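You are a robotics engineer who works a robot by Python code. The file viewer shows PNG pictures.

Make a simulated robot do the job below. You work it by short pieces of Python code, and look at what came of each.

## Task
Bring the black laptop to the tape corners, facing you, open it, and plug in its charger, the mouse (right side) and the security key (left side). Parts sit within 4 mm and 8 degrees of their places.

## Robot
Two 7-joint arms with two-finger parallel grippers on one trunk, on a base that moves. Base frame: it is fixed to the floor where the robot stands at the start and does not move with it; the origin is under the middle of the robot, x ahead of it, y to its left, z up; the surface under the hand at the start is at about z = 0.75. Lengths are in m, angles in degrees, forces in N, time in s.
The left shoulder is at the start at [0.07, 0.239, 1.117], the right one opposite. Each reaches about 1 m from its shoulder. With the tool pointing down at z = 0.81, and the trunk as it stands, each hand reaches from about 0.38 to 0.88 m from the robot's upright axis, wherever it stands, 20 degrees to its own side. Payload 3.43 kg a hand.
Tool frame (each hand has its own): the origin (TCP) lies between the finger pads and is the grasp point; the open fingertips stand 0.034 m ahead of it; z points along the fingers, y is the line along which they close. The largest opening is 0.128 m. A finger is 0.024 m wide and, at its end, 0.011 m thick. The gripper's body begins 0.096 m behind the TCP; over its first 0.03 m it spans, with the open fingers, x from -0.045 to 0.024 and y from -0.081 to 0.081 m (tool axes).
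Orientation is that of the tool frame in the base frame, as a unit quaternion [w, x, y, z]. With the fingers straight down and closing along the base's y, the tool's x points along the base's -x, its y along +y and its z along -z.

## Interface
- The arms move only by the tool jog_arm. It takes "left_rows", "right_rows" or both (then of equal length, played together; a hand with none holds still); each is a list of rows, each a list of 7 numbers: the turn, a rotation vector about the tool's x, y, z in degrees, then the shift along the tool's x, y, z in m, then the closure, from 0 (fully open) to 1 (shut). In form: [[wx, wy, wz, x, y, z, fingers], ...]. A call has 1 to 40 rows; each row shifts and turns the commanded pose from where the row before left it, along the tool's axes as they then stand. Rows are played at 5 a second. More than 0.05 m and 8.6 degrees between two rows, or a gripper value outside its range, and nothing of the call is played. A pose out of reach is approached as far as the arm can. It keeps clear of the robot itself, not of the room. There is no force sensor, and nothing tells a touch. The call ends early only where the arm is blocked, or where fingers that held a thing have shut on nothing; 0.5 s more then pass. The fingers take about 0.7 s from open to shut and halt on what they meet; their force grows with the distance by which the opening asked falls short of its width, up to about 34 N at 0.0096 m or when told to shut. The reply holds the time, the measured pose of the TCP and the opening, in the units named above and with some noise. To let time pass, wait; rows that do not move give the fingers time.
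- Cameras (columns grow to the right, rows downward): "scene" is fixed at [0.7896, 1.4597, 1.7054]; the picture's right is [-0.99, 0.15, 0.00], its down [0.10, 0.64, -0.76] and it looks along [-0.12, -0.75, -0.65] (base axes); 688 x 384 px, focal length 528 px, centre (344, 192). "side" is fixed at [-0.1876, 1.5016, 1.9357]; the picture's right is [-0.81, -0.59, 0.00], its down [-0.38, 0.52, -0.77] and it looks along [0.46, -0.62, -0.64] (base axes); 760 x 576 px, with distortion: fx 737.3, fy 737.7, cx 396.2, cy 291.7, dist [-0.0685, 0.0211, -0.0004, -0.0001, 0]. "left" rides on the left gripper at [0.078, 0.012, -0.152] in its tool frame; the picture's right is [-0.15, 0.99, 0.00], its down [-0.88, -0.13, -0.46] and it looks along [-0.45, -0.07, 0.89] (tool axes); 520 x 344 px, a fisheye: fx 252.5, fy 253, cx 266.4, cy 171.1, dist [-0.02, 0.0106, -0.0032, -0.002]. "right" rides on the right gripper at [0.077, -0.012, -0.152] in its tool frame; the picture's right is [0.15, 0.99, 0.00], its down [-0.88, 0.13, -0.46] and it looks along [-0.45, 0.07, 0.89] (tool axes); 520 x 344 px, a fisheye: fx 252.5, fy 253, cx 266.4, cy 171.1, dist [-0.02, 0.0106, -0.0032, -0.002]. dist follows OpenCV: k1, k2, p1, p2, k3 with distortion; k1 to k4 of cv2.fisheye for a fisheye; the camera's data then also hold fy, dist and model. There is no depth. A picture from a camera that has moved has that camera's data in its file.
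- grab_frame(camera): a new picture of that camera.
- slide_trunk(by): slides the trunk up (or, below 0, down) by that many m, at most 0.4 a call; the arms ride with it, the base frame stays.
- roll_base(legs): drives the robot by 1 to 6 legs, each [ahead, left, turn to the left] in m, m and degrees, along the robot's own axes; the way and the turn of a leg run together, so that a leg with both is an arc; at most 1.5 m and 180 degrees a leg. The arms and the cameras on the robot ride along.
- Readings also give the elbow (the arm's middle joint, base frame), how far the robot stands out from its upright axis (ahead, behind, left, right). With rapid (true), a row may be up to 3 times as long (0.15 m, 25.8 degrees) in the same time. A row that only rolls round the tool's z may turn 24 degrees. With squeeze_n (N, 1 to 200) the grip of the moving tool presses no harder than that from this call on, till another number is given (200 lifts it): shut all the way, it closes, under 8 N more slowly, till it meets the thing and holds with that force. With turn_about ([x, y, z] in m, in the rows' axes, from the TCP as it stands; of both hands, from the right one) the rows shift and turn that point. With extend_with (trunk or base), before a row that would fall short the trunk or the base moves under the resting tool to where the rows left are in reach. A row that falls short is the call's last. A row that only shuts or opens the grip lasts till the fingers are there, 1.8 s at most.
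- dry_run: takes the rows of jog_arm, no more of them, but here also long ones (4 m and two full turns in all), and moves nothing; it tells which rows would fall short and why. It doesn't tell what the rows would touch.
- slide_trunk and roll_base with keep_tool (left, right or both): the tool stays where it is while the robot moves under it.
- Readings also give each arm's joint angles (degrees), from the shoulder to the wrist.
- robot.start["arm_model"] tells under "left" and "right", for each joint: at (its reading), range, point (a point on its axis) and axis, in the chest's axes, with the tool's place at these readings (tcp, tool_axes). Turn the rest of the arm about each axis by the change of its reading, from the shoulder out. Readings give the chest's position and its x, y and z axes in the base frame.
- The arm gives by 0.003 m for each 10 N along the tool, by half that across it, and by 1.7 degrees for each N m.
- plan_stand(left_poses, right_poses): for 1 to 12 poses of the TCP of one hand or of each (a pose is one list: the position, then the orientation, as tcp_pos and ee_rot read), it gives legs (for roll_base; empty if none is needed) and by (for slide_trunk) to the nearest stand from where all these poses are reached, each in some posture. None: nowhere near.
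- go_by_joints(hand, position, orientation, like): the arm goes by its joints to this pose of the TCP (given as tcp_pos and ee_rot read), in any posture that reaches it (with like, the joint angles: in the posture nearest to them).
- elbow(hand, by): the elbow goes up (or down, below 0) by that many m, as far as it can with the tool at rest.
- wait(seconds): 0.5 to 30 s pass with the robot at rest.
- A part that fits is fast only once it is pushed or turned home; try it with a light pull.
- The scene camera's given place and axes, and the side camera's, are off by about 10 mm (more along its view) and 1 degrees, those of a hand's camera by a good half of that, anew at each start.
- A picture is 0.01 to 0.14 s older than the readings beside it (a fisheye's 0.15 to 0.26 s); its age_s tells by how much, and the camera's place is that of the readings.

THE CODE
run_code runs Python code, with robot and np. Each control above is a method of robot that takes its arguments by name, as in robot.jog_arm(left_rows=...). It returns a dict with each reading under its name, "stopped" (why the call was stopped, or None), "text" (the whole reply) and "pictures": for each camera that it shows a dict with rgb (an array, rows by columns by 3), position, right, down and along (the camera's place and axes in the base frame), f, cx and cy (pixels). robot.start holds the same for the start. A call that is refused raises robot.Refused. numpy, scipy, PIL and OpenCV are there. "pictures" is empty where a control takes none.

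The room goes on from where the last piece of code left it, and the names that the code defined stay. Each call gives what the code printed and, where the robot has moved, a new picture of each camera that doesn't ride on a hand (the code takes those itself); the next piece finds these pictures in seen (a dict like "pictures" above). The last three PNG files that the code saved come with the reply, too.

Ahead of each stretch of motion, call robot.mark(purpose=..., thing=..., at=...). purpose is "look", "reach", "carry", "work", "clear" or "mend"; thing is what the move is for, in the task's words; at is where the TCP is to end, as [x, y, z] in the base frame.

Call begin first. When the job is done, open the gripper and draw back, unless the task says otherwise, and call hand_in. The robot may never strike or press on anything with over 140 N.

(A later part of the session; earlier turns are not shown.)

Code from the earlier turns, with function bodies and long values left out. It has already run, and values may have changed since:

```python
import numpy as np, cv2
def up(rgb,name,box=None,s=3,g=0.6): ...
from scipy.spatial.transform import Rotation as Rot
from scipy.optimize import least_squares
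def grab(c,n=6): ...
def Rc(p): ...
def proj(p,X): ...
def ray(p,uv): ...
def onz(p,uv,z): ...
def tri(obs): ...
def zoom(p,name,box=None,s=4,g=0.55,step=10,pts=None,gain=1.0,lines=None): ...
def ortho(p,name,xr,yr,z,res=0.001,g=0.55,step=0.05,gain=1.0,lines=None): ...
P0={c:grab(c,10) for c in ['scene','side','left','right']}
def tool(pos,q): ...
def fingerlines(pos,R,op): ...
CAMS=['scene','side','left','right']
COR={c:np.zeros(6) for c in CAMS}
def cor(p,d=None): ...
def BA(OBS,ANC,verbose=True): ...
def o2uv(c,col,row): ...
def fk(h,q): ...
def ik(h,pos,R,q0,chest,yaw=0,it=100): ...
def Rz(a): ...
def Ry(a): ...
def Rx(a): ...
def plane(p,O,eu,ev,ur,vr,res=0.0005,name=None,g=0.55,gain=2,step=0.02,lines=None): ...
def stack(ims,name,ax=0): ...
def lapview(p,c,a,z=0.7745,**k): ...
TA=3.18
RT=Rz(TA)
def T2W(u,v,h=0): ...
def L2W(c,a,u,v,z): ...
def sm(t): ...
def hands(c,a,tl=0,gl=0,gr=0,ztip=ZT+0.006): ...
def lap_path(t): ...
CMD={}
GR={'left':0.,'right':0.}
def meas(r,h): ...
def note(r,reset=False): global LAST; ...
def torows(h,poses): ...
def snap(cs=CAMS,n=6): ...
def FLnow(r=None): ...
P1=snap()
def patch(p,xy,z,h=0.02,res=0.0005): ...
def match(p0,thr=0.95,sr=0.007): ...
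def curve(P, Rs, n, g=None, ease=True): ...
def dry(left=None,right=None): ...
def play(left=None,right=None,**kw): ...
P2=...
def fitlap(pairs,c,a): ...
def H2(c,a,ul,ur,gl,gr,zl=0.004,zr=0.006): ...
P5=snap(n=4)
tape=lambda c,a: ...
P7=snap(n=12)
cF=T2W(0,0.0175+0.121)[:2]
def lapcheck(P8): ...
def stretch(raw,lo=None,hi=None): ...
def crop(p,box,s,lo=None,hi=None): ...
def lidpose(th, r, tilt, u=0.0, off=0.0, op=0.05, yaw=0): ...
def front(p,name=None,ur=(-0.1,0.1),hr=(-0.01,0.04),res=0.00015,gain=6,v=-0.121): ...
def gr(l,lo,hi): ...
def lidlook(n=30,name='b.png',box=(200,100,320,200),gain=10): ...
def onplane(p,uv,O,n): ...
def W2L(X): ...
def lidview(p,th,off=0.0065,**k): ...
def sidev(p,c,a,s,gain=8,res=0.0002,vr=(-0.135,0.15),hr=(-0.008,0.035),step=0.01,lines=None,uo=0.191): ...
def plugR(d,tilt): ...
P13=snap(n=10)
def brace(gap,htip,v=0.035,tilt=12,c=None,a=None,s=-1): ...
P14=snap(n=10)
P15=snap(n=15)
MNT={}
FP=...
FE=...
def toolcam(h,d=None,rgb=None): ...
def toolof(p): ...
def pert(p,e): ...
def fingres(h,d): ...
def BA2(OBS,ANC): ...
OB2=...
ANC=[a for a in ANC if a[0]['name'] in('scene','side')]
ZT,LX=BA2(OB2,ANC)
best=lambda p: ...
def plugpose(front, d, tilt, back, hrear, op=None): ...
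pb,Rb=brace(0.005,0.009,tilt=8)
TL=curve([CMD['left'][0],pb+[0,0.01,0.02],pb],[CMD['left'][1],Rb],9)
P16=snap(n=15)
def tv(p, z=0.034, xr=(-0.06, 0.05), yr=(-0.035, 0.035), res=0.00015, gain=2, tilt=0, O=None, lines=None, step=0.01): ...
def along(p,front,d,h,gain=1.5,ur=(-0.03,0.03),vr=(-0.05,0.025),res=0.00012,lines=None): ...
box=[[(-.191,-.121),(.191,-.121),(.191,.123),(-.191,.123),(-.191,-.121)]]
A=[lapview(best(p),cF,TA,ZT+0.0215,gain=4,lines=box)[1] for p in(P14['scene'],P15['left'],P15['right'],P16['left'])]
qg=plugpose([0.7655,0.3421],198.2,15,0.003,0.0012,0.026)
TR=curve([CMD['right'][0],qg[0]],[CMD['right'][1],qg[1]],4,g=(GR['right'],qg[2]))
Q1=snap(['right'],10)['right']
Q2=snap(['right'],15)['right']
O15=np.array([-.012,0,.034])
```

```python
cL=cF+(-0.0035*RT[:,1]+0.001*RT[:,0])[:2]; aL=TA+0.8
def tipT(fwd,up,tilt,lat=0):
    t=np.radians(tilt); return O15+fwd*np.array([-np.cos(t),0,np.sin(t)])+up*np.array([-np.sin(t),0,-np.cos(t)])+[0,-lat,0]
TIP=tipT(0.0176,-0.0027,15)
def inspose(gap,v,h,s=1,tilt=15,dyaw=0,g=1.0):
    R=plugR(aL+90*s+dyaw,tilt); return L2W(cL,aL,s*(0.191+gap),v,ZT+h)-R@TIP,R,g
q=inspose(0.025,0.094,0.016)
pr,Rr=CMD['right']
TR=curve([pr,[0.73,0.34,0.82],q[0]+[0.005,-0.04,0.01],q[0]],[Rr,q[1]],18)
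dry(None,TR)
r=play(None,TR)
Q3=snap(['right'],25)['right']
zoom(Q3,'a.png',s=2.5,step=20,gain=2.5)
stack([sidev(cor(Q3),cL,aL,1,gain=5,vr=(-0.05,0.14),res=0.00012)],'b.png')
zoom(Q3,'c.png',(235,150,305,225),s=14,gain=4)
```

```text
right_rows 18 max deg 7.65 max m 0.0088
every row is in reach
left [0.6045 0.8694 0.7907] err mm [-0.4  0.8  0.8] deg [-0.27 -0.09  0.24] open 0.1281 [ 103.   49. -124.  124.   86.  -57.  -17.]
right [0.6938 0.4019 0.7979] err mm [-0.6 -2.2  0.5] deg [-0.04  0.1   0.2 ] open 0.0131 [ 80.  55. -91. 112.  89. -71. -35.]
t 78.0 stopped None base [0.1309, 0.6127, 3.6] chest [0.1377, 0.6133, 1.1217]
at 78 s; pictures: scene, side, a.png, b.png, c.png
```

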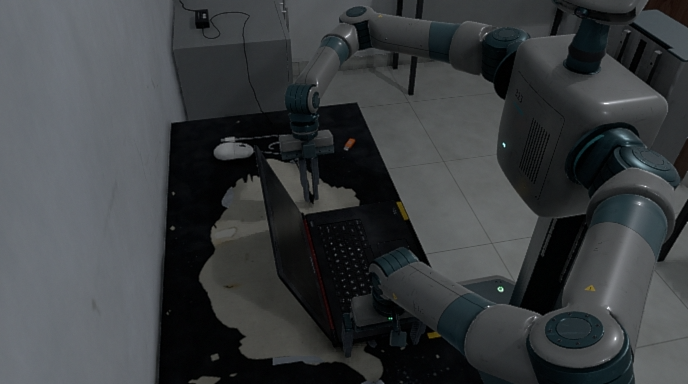

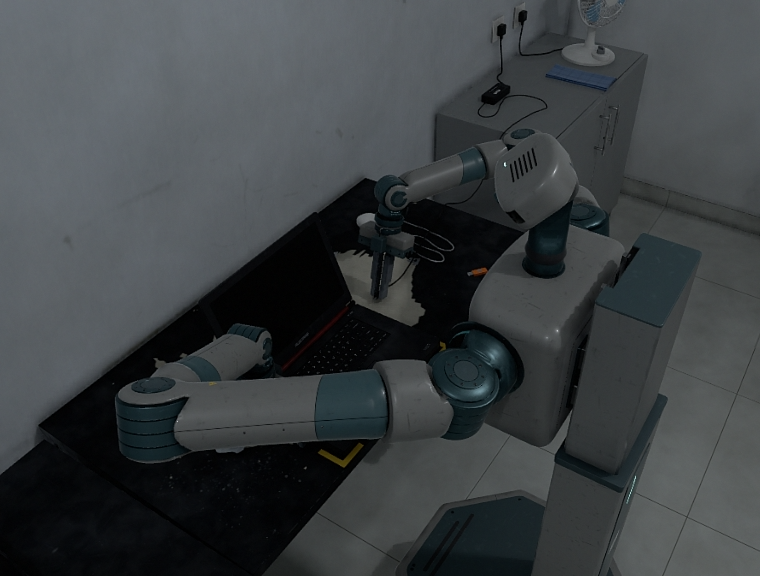

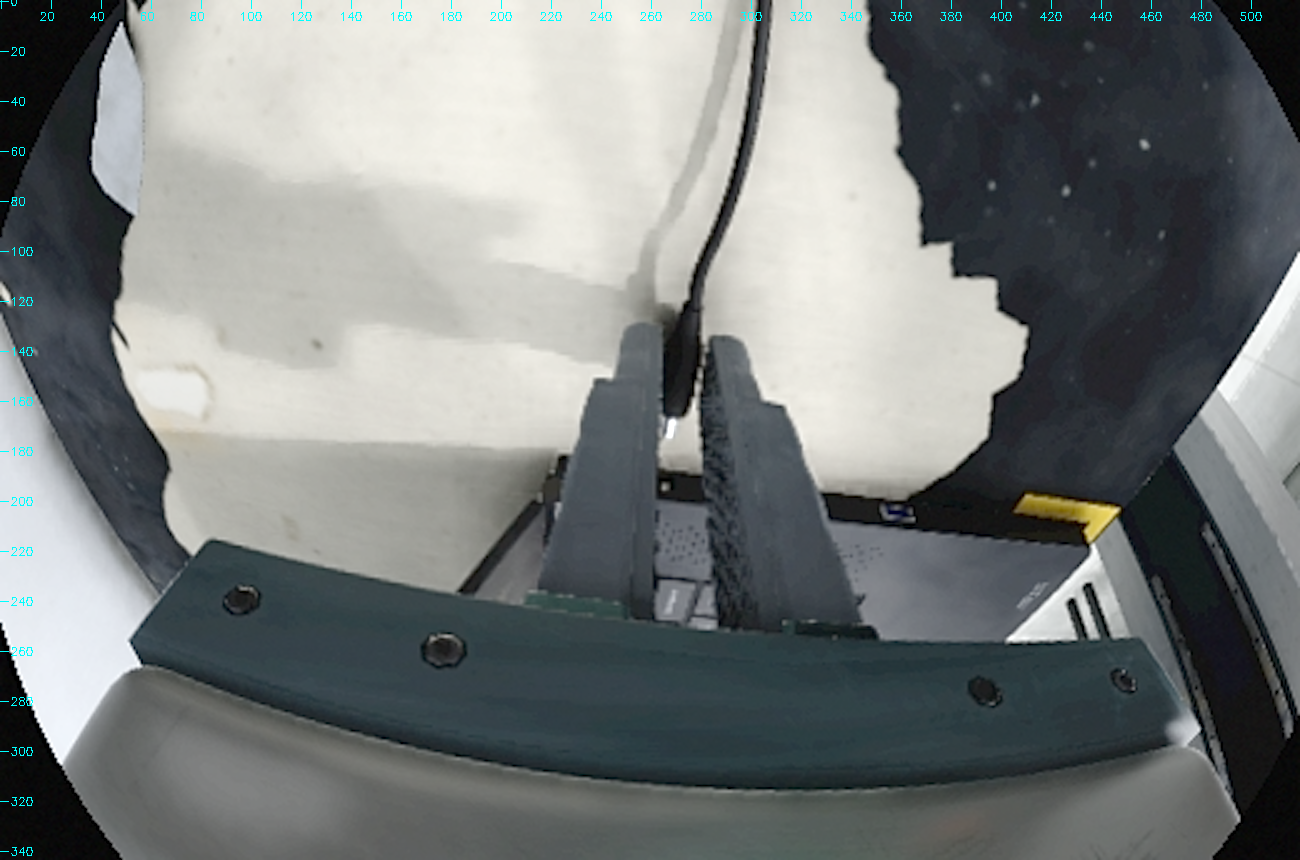

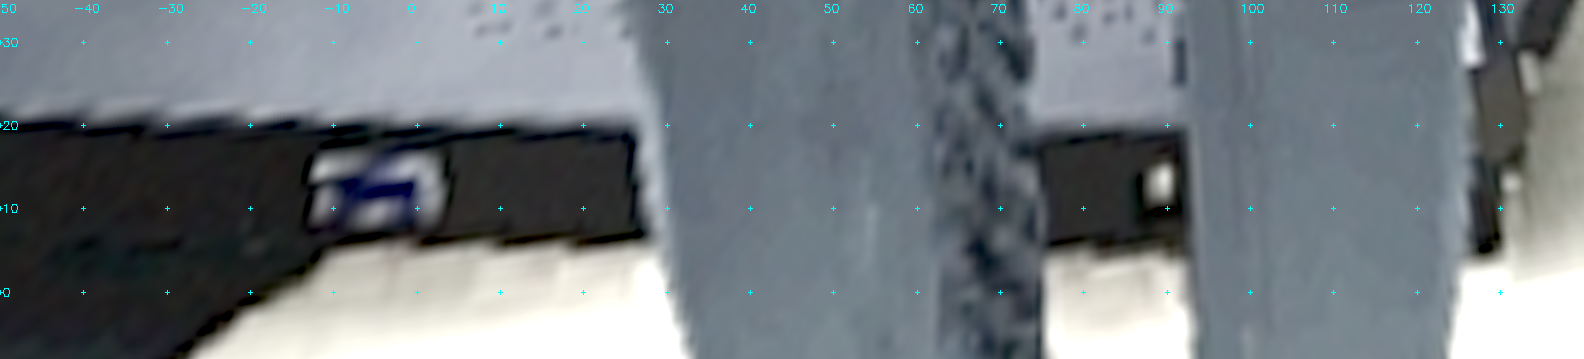

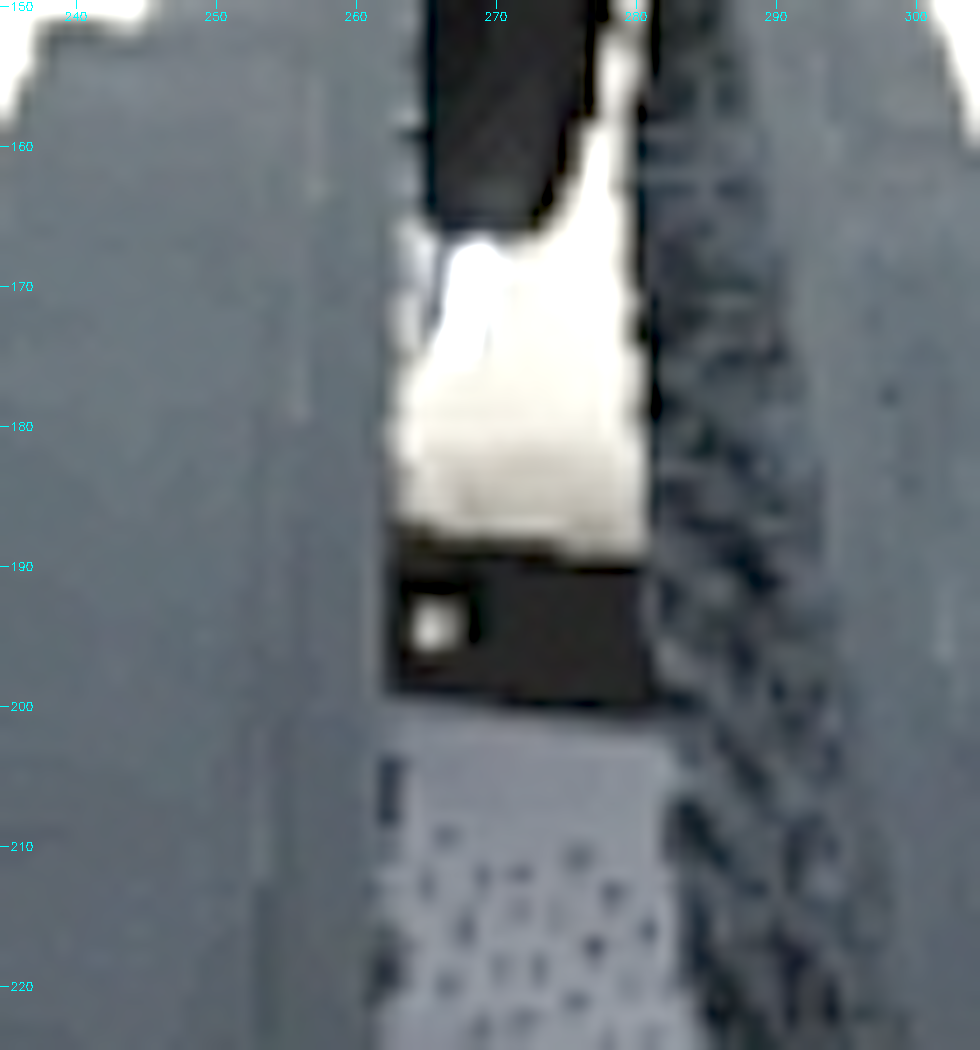

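```python
from scipy.ndimage import map_coordinates
def sample(p,X):
    uv=proj(p,X.reshape(-1,3)); return map_coordinates(p['rgb'].mean(2),[uv[:,1],uv[:,0]],order=1,cval=np.nan).reshape(X.shape[:-1])
def edge(p,X,n,tang,w=0.005,l=0.002):
    # offset along n of the mid-level crossing near X
    s=np.linspace(-w,w,61); t=np.linspace(-l,l,15)
    pr=sample(p,np.array(X)+s[:,None,None]*np.array(n)+t[None,:,None]*np.array(tang)).mean(1)
    if np.isnan(pr).any(): return None
    a,b=pr[:6].mean(),pr[-6:].mean(); d=np.gradient(pr)*np.sign(b-a); k=d.argmax(); m=(a+b)/2
    c=np.where((pr[:-1]-m)*(pr[1:]-m)<=0)[0]
    if len(c)==0: return None
    i=c[np.abs(c-k).argmin()]
    return s[i]+(m-pr[i])/(pr[i+1]-pr[i]+1e-9)*(s[1]-s[0]),a,b
def sideline(p,s,h,vs,w=0.005):
    R=Rz(aL); out=[]
    for v in vs:
        e=edge(p,L2W(cL,aL,s*0.19,v,ZT+h),-R[:,1],R[:,0],w,0.008); c=W2L(p['position'])[0]
        if e: u=s*0.19+e[0]; out.append((v,u,(c[0]-u)/(c[2]-h),e[1],e[2]))
    return np.array(out)
for p in [P16['left'],P16['right'],Q1,Q3]: OB2+=match(p,sr=0.009)
ZT,LX=BA2(OB2,ANC)
for nm,p,s,vs,w in[('scene R',P14['scene'],1,[0,.02,.04,.06,.08,.1],.009),('Q3',Q3,1,[-.09,-.06,-.03,.015,.082],.005),('P15R',P15['right'],1,[0,.03,.06,.09],.003),('P13R',P13['right'],1,[0,.03,.06],.003),('scene L',P14['scene'],-1,[-.08,-.02,.05,.08],.008),('P16L',P16['left'],-1,[-.01,.05,.08],.005),('P15L',P15['left'],-1,[-.04,-.01,.05,.08],.005)]:
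    print(nm); print(sideline(best(p),s,0.0175,vs,w))
for p in(Q1,Q3): print(toolof(p)[0]-[0,0,ZT],p['read']['right_tcp_pos'])
```

```text
left 9 mean off mm [ 0.0332 -1.2321] sd [1.2108 0.8075]
right 5 mean off mm [-0.1937  3.126 ] sd [0.6648 2.3722]
right 2 mean off mm [-0.104   1.9498] sd [0.017  1.1002]
right 6 mean off mm [-1.1334  3.0065] sd [0.5618 0.6504]
scene [-0.5433  0.6024 -0.2827] [0.0055 0.003  0.0275] sd [0.0024 0.0026 0.0017]
side [ 0.136  -0.3533 -0.2068] [-0.0078  0.0023 -0.0018] sd [0.0028 0.0024 0.002 ]
left [0.4881 0.0731 0.1366] [0.0025 0.0005 0.0114] sd [0.0005 0.0006 0.0006]
right [-0.6776 -0.0525 -0.402 ] [-0.0036  0.0016  0.0098] sd [0.0004 0.0005 0.0006]
z 0.7489026034574976 0.0005146911729459272 rms 0.5994378619825146
right [-0.04 -0.04 -0.02] [ 0.6  1.7 -0.2]
left [0.26 0.07 0.03] [ 0.1  1.3 -0.2]
left [-0.09  0.03 -0.09] [-0.3  0.1  0.3]
right [-0.18 -0.04 -0.02] [ 0.3 -1.5  0.4]
right [-0.07  0.13  0.05] [-0.4  0.1 -0.1]
left [-0.08  0.01 -0.02] [-0.1 -0.1 -0.3]
right [0.02 0.   0.04] [ 0.4 -0.6  0.2]
left [ 0.05 -0.06 -0.05] [-0.1  0.6  0.3]
right [-0.03 -0.01 -0.07] [-0.1  0.1  0.1]
left [ 0.06 -0.03 -0.27] [ 0.4 -0.8  0.3]
right [ 0.04  0.   -0.28] [1.2 0.4 0.1]
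left [-0.05  0.14  0.05] [0.8 1.  0.3]
right [-0.01  0.03 -0.12] [ 0.5 -0.5  0. ]
right [-0.1   0.1   0.03] [-0.3 -1.3  1.2]
left [-0.11  0.13  0.01] [-1.6 -0.4 -0.2]
left [0.02 0.06 0.12] [ 0.2  0.9 -0.4]
right [-0.1  -0.14  0.15] [ 1.5 -1.2 -0.3]
left [0.03 0.1  0.08] [-0.9  1.4  0.3]
right [-0.03  0.06  0.13] [-0.6 -0.6  0. ]
right [-0.01  0.02 -0.04] [-1.1  0.   0.2]
right [-0.02 -0.02  0.28] [-0.5 -0.4 -0.7]
scene R
[[ 0.      0.1901 -1.0505 15.7931 90.9786]
 [ 0.02    0.1897 -1.0501 12.367  91.7141]
 [ 0.04    0.1898 -1.0502 11.9235 92.5857]
 [ 0.06    0.1895 -1.05   10.7203 95.0832]
 [ 0.08    0.1896 -1.05   10.4396 95.1597]
 [ 0.1     0.1893 -1.0497 12.3853 94.5832]]
Q3
[[-0.09    0.1882  1.1558 13.8286  1.819 ]
 [-0.06    0.1887  1.1524 13.8927  1.0532]
 [-0.03    0.1888  1.1514 21.025   1.0917]
 [ 0.015   0.189   1.1501 27.9988  2.0736]
 [ 0.082   0.1892  1.1487 21.0393  3.0254]]
P15R
[[ 0.      0.1901  0.382  18.5632 10.8545]
 [ 0.03    0.1902  0.3819 19.476   7.7254]
 [ 0.06    0.1901  0.3824 19.0498  7.4453]
 [ 0.09    0.1899  0.3829 19.0751  7.138 ]]
P13R
[[ 0.      0.1923  0.381  20.6754 31.5944]
 [ 0.03    0.1902  0.3895 18.2845 10.3577]
 [ 0.06    0.1898  0.3912 18.4101  8.0368]]
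scene L
[[-0.08   -0.1915 -0.6353  1.6863 21.4639]
 [-0.02   -0.1918 -0.6349  1.183  12.6312]
 [ 0.05   -0.1923 -0.6343  2.4398 17.1272]
 [ 0.08   -0.1922 -0.6345  2.5623 20.0571]]
P16L
[[-0.01   -0.1919 -0.7472  1.6363  7.903 ]
 [ 0.05   -0.1923 -0.7441  3.4159 18.8146]
 [ 0.08   -0.1922 -0.7451  3.5347 20.2452]]
P15L
[[-0.04   -0.1917 -0.6387  1.3201  7.7119]
 [-0.01   -0.1923 -0.6359  1.2663  4.9478]
 [ 0.05   -0.1922 -0.6363  2.659  11.3415]
 [ 0.08   -0.1922 -0.6362  3.1836 12.9433]]
[0.7887 0.3477 0.0366] [0.7882, 0.3477, 0.7867]
[0.6937 0.4006 0.0493] [0.6938, 0.4019, 0.7979]
at 78 s; pictures: none, as the robot has not moved
```

```python
cL=cL+0.0013*Rz(aL)[:2,1]
def intool(p,X):
    t,R=toolof(pert(p,p['e']) if 'e' in p else p); return R.T@(X-t)
def lev(x,tilt):
    t=np.radians(tilt); d=np.array(x)-O15
    return np.array([d@[-np.cos(t),0,np.sin(t)],-d[1],d@[-np.sin(t),0,-np.cos(t)]])
Xj=onz(best(Q3),(265.7,194.1),ZT+0.0108)[0]; print(W2L(Xj),lev(intool(Q3,Xj),15))
TIP=tipT(0.0167,-0.0012,15,-0.0001)
pr,Rr=CMD['right']; Xc=pr+Rr@intool(Q3,Xj); print('cmd frame',W2L(Xc))
Rn=plugR(aL+90,15); e=Rz(aL+90)[:,0]
pn=Xc-0.003*e-Rn@TIP; print(pn[2]-ZT); pn[2]=ZT+0.0415
print('left edge in cF',[(Rz(TA).T@(L2W(cL,aL,-.1908,v,0)-np.r_[cF,0]))[1] for v in(-0.035,0.105)])
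pb,Rb=brace(-0.0005,0.009,tilt=8)
r=play(curve([CMD['left'][0],pb],[CMD['left'][1],Rb],6),curve([pr,pn-0.008*e,pn],[Rr,Rn],6))
Q4=snap(['right'],25)['right']
stack([tv(p,tilt=15,O=tipT(0,-0.0012,15),xr=(-0.05,0.01),yr=(-0.02,0.02),res=0.00007,gain=g_,step=0.005) for p,g_ in((Q3,2),(Q4,2),(Q4,8))],'a.png',1)
print(toolof(Q4)[0]-[0,0,ZT])
```

```text
[[0.1912 0.0882 0.0108]] [ 0.0477 -0.0039 -0.008 ]
cmd frame [[0.1872 0.0901 0.0108]]
0.04170201390589279
left edge in cF [np.float64(0.18809259855031718), np.float64(0.1900473037977975)]
left [0.6044 0.8626 0.7887] err mm [-0.8 -0.5 -1.2] deg [-0.27 -0.09  0.24] open 0.1281 [ 103.   48. -124.  124.   85.  -57.  -16.]
right [0.6876 0.4302 0.7914] err mm [-1.  -1.6  1. ] deg [0.04 0.19 0.21] open 0.0131 [ 79.  52. -91. 113.  87. -70. -31.]
t 79.6 stopped None base [0.1309, 0.6127, 3.6] chest [0.1378, 0.6135, 1.1217]
[0.6872 0.4296 0.0427]
at 80 s; pictures: scene, side, a.png
```

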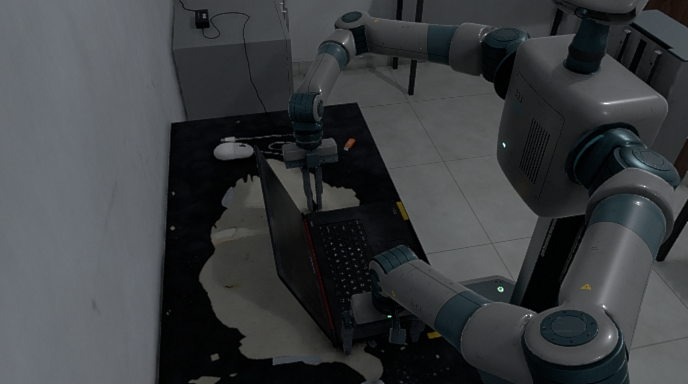

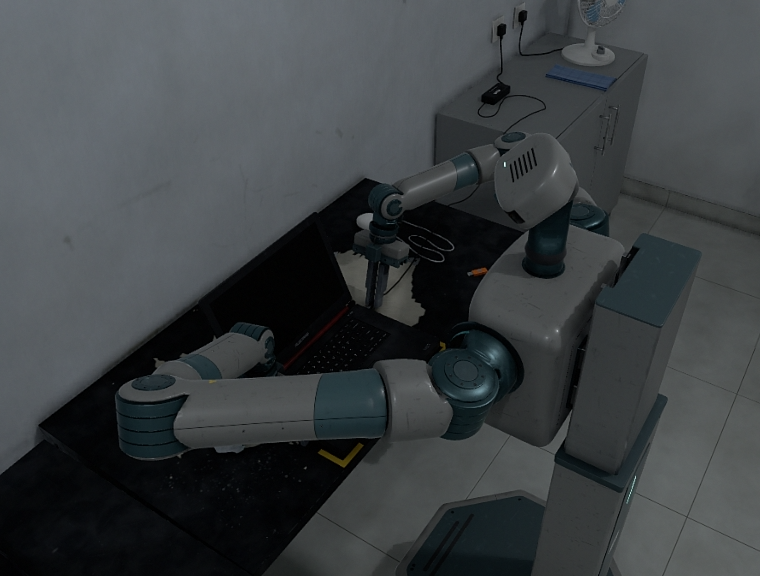

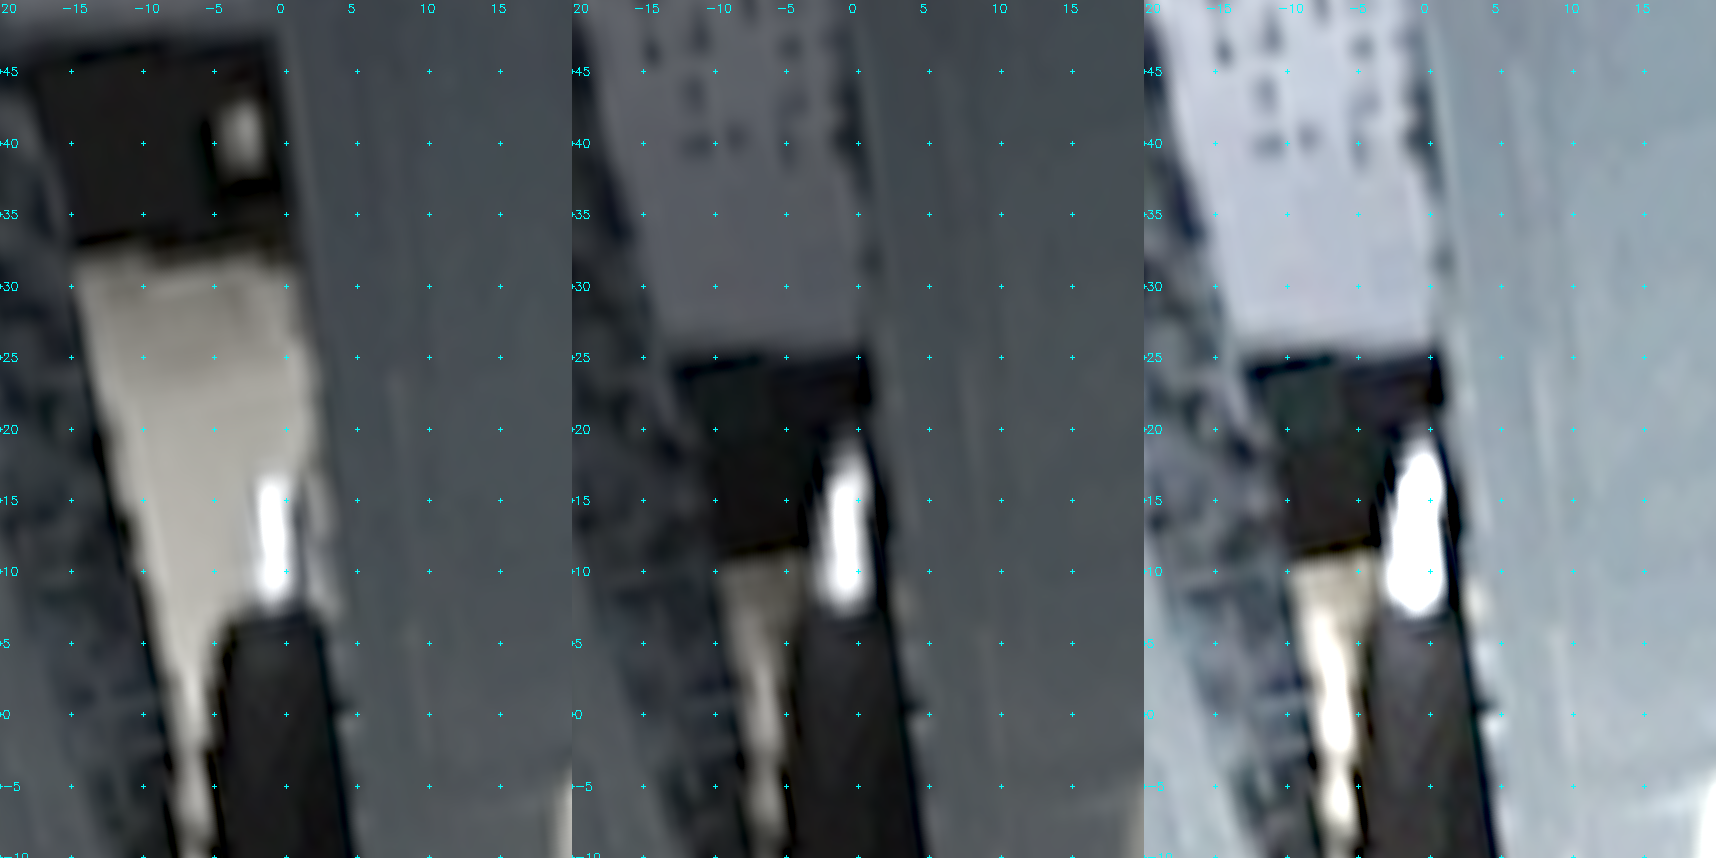

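```python
def step(h,s,fwd=0,lat=0,up=0,n=3,prof=None,g=None):
    R=Rz(aL+90*s); p,Rr_=CMD[h]; d=(-lat*R[:,1]+np.array([0,0,up]))/1000; f=fwd*R[:,0]/1000
    prof=np.arange(1,n+1)/n if prof is None else prof
    return [(p+d+f*t,Rr_,GR[h] if g is None else g) for t in prof]
def show(ps,name='a.png',up=-0.0012,tilt=15,xr=(-0.045,0.015),yr=(-0.02,0.02),res=0.00007,gain=3):
    stack([tv(p,tilt=tilt,O=tipT(0,up,tilt),xr=xr,yr=yr,res=res,gain=gain,step=0.005) for p in ps],name,1)
robot.mark(purpose='work',thing='charger plug',at=[float(x) for x in step('right',1,14)[-1][0]])
r=play(None,step('right',1,8,0.9,-0.5,prof=[0.05,0.25,0.5,0.75,1]))
Q5=snap(['right'],20)['right']; show([Q4,Q5]); print(toolof(Q5)[0]-[0,0,ZT])
```

```text
left [0.6045 0.8624 0.7888] err mm [-0.7 -0.7 -1.1] deg [-0.12  0.08  0.39] open 0.1281 [ 103.   48. -124.  124.   85.  -57.  -16.]
right [0.6881 0.4352 0.7897] err mm [-0.9 -4.6 -0.2] deg [-0.28  0.2   0.05] open 0.0131 [ 79.  51. -91. 113.  87. -71. -30.]
t 81.0 stopped None base [0.1309, 0.6126, 3.6] chest [0.136, 0.6117, 1.1216]
[0.6884 0.433  0.0411]
at 81 s; pictures: scene, side, a.png
```

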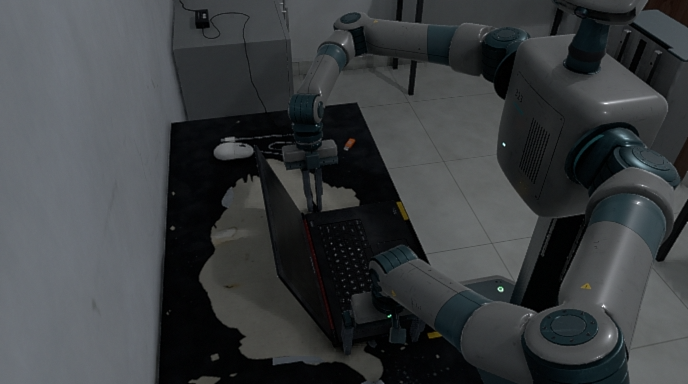

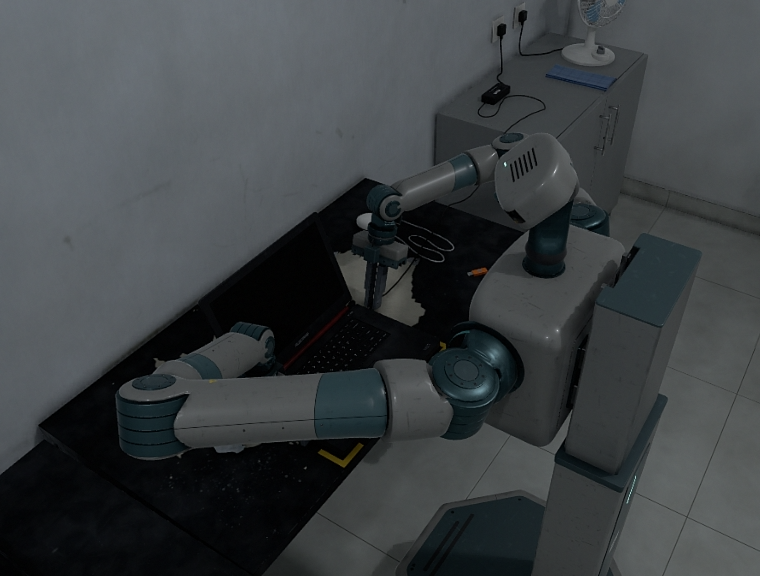

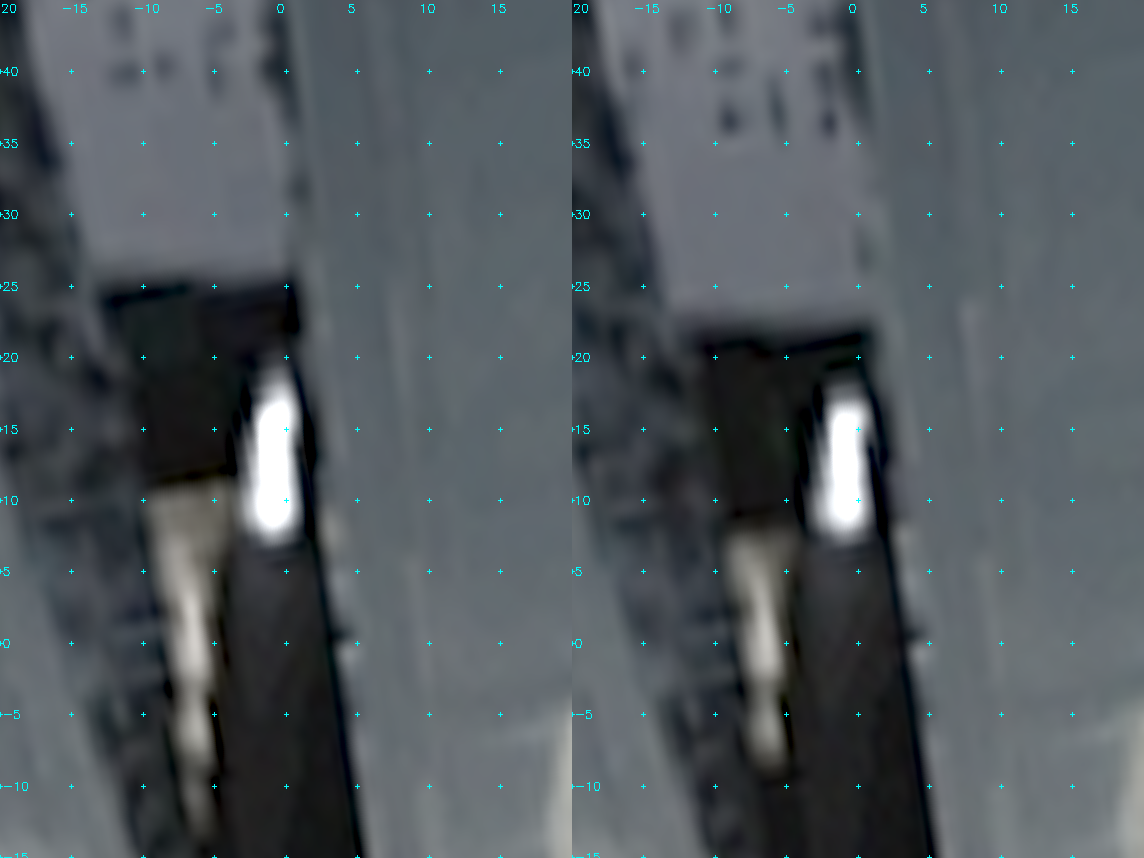

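```python
G5=snap(['right'],60)['right']
stack([crop(p,(255,158,285,205),18,0,hi) for p,hi in((Q3,200),(Q4,200),(G5,200))],'a.png',1)
A=[sidev(cor(p),cL,aL,1,gain=5,vr=(-0.02,0.135),hr=(-0.002,0.045),res=0.0001,uo=0.1908) for p in(Q3,Q4,G5)]
stack(A,'b.png')
stack([crop(p,(255,158,285,205),18,0,hi) for p,hi in((Q3,12),(Q4,12),(G5,12))],'c.png',1)
```

```text
at 81 s; pictures: a.png, b.png, c.png
```

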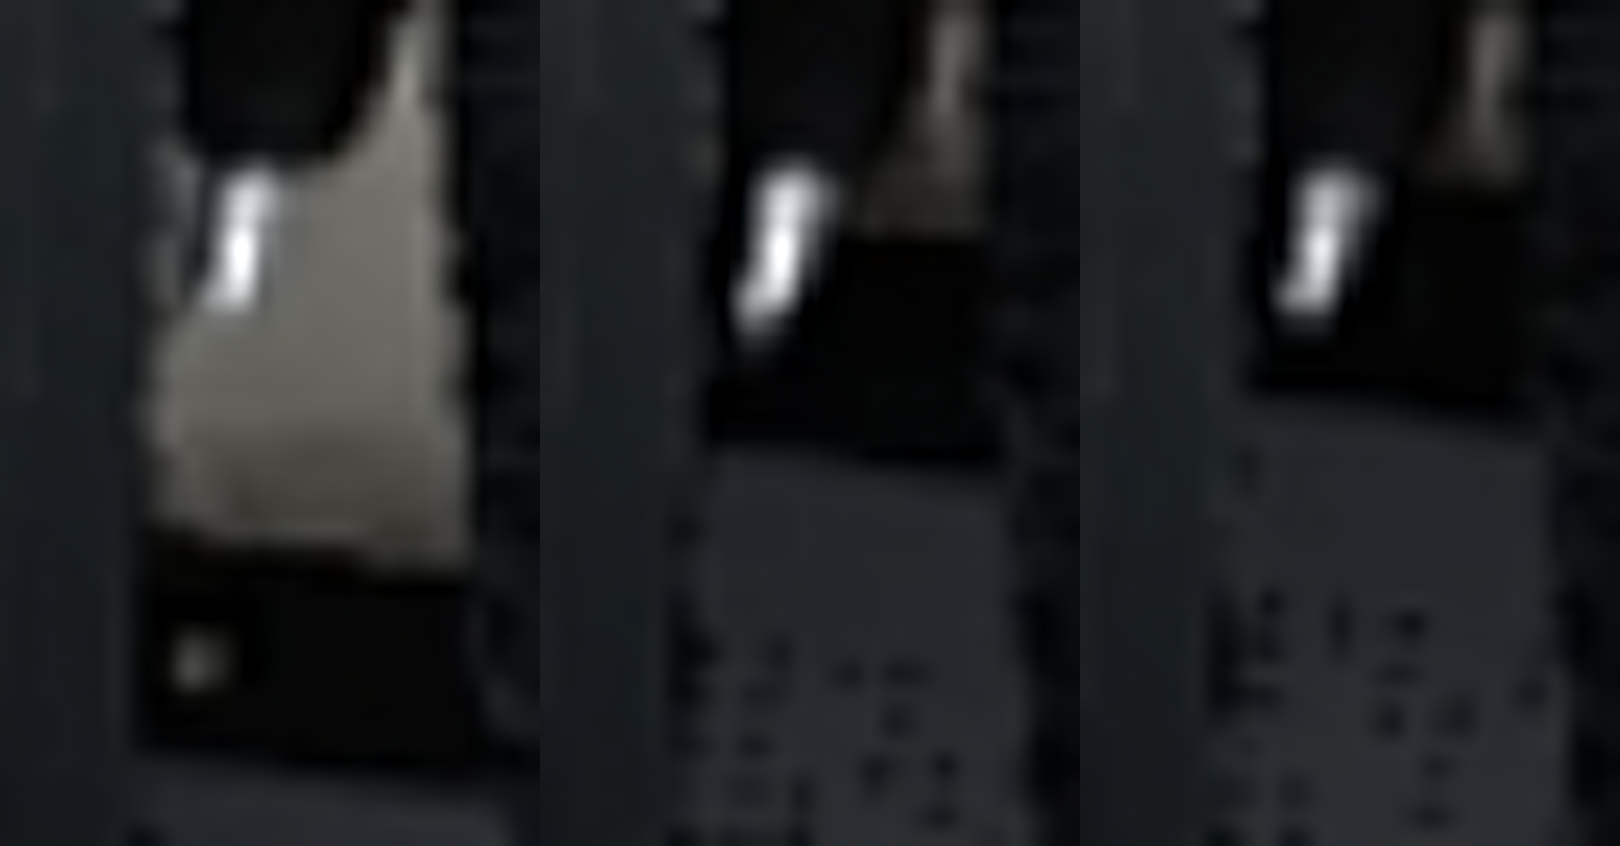

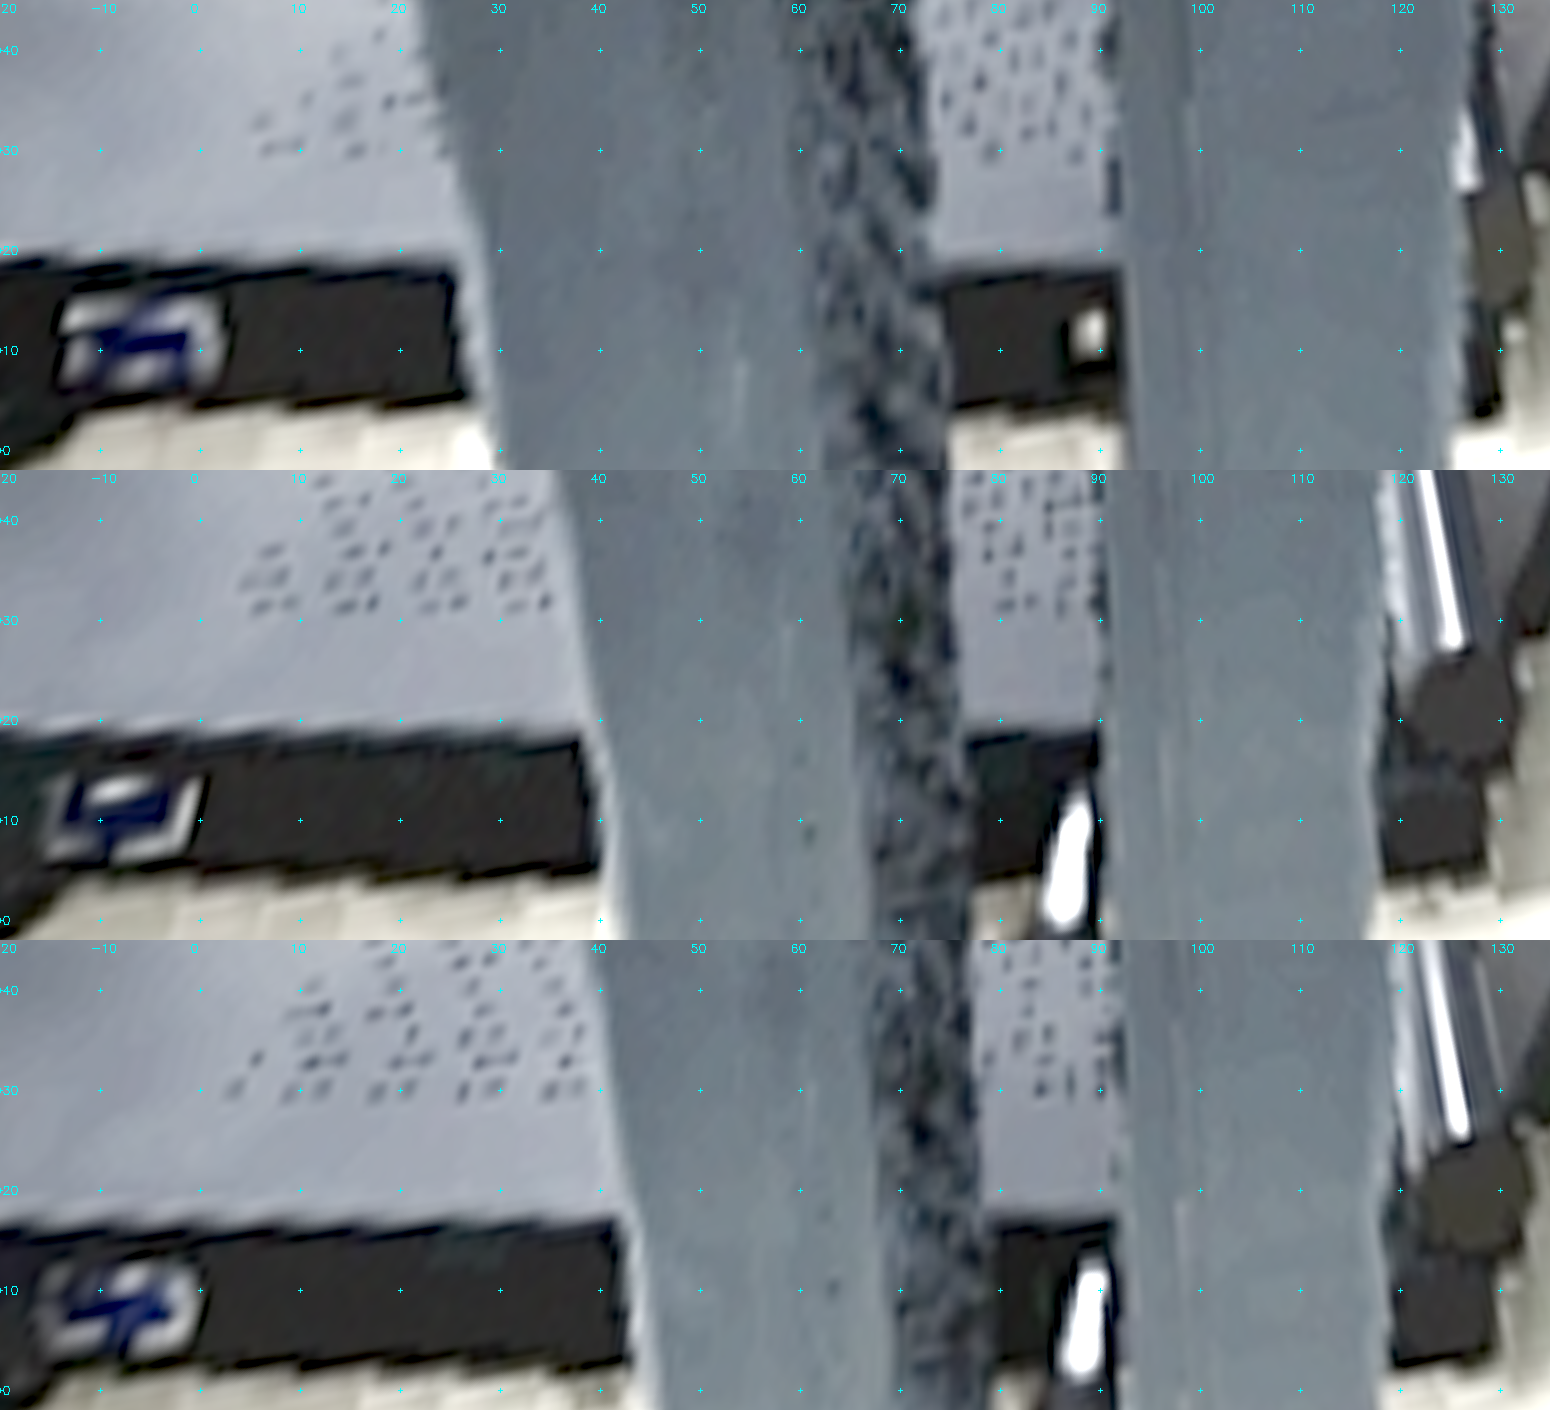

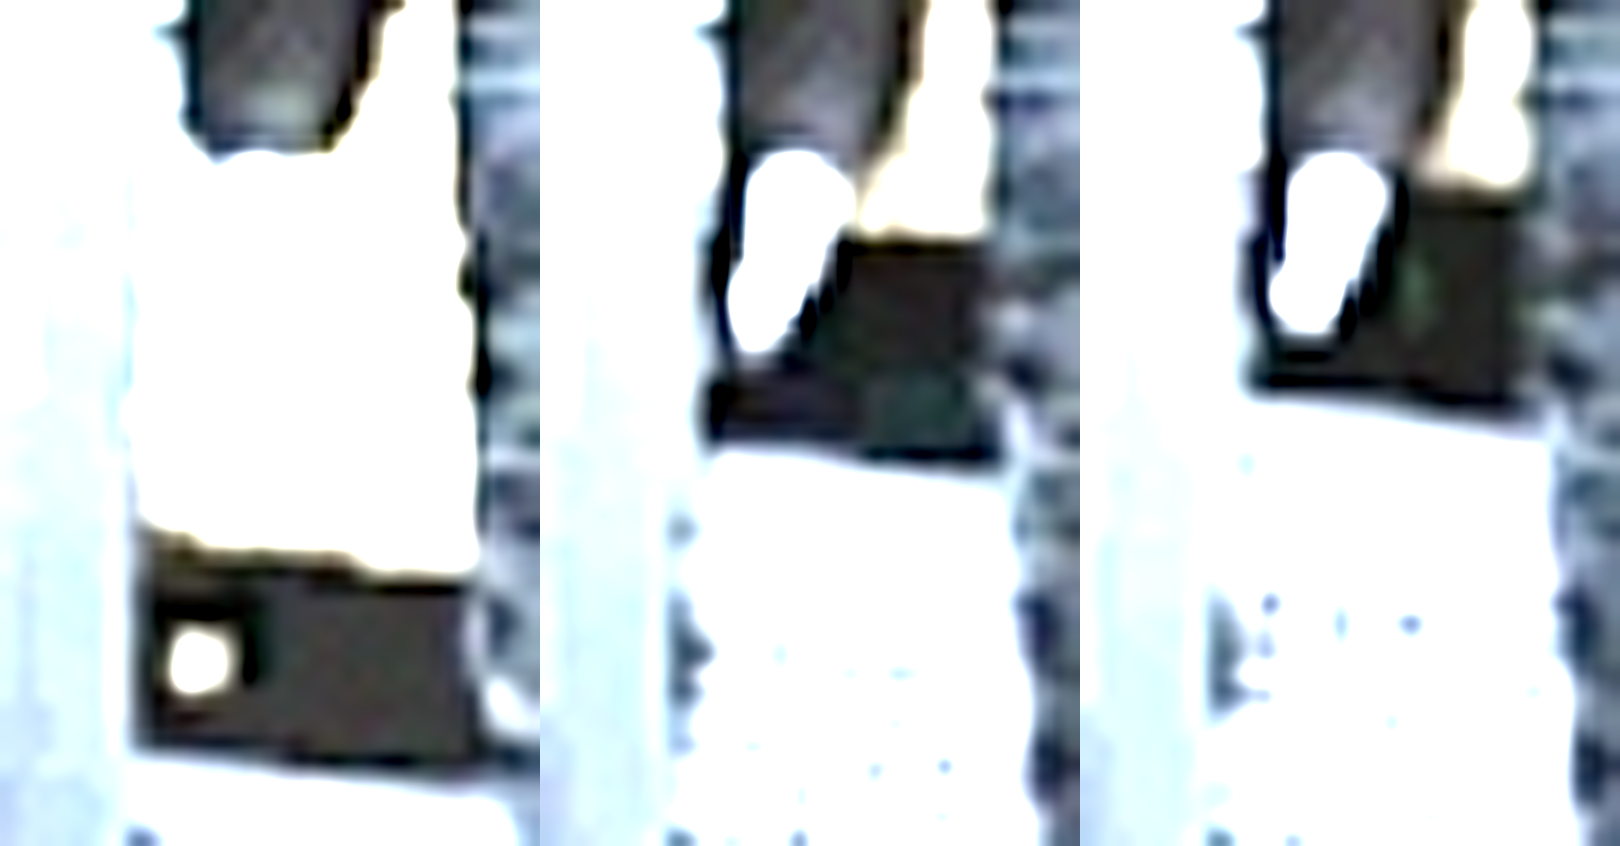

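```python
A=[sidev(best(p),cL,aL,1,gain=6,vr=(-0.02,0.135),hr=(-0.002,0.028),res=0.0001,uo=0.1908) for p in(P13['right'],P15['right'],P16['right'],Q1,Q2)]
stack(A,'b.png')
A=[]
for p in(P15['right'],P16['right'],Q1,Q2):
    u,v=proj(best(p),L2W(cL,aL,.1908,.089,ZT+.011))[0]; u=int(round(u));v=int(round(v)); A.append(crop(p,(u-15,v-30,u+16,v+31),13,0,40))
stack(A,'a.png',1)
```

```text
at 81 s; pictures: b.png, a.png
```

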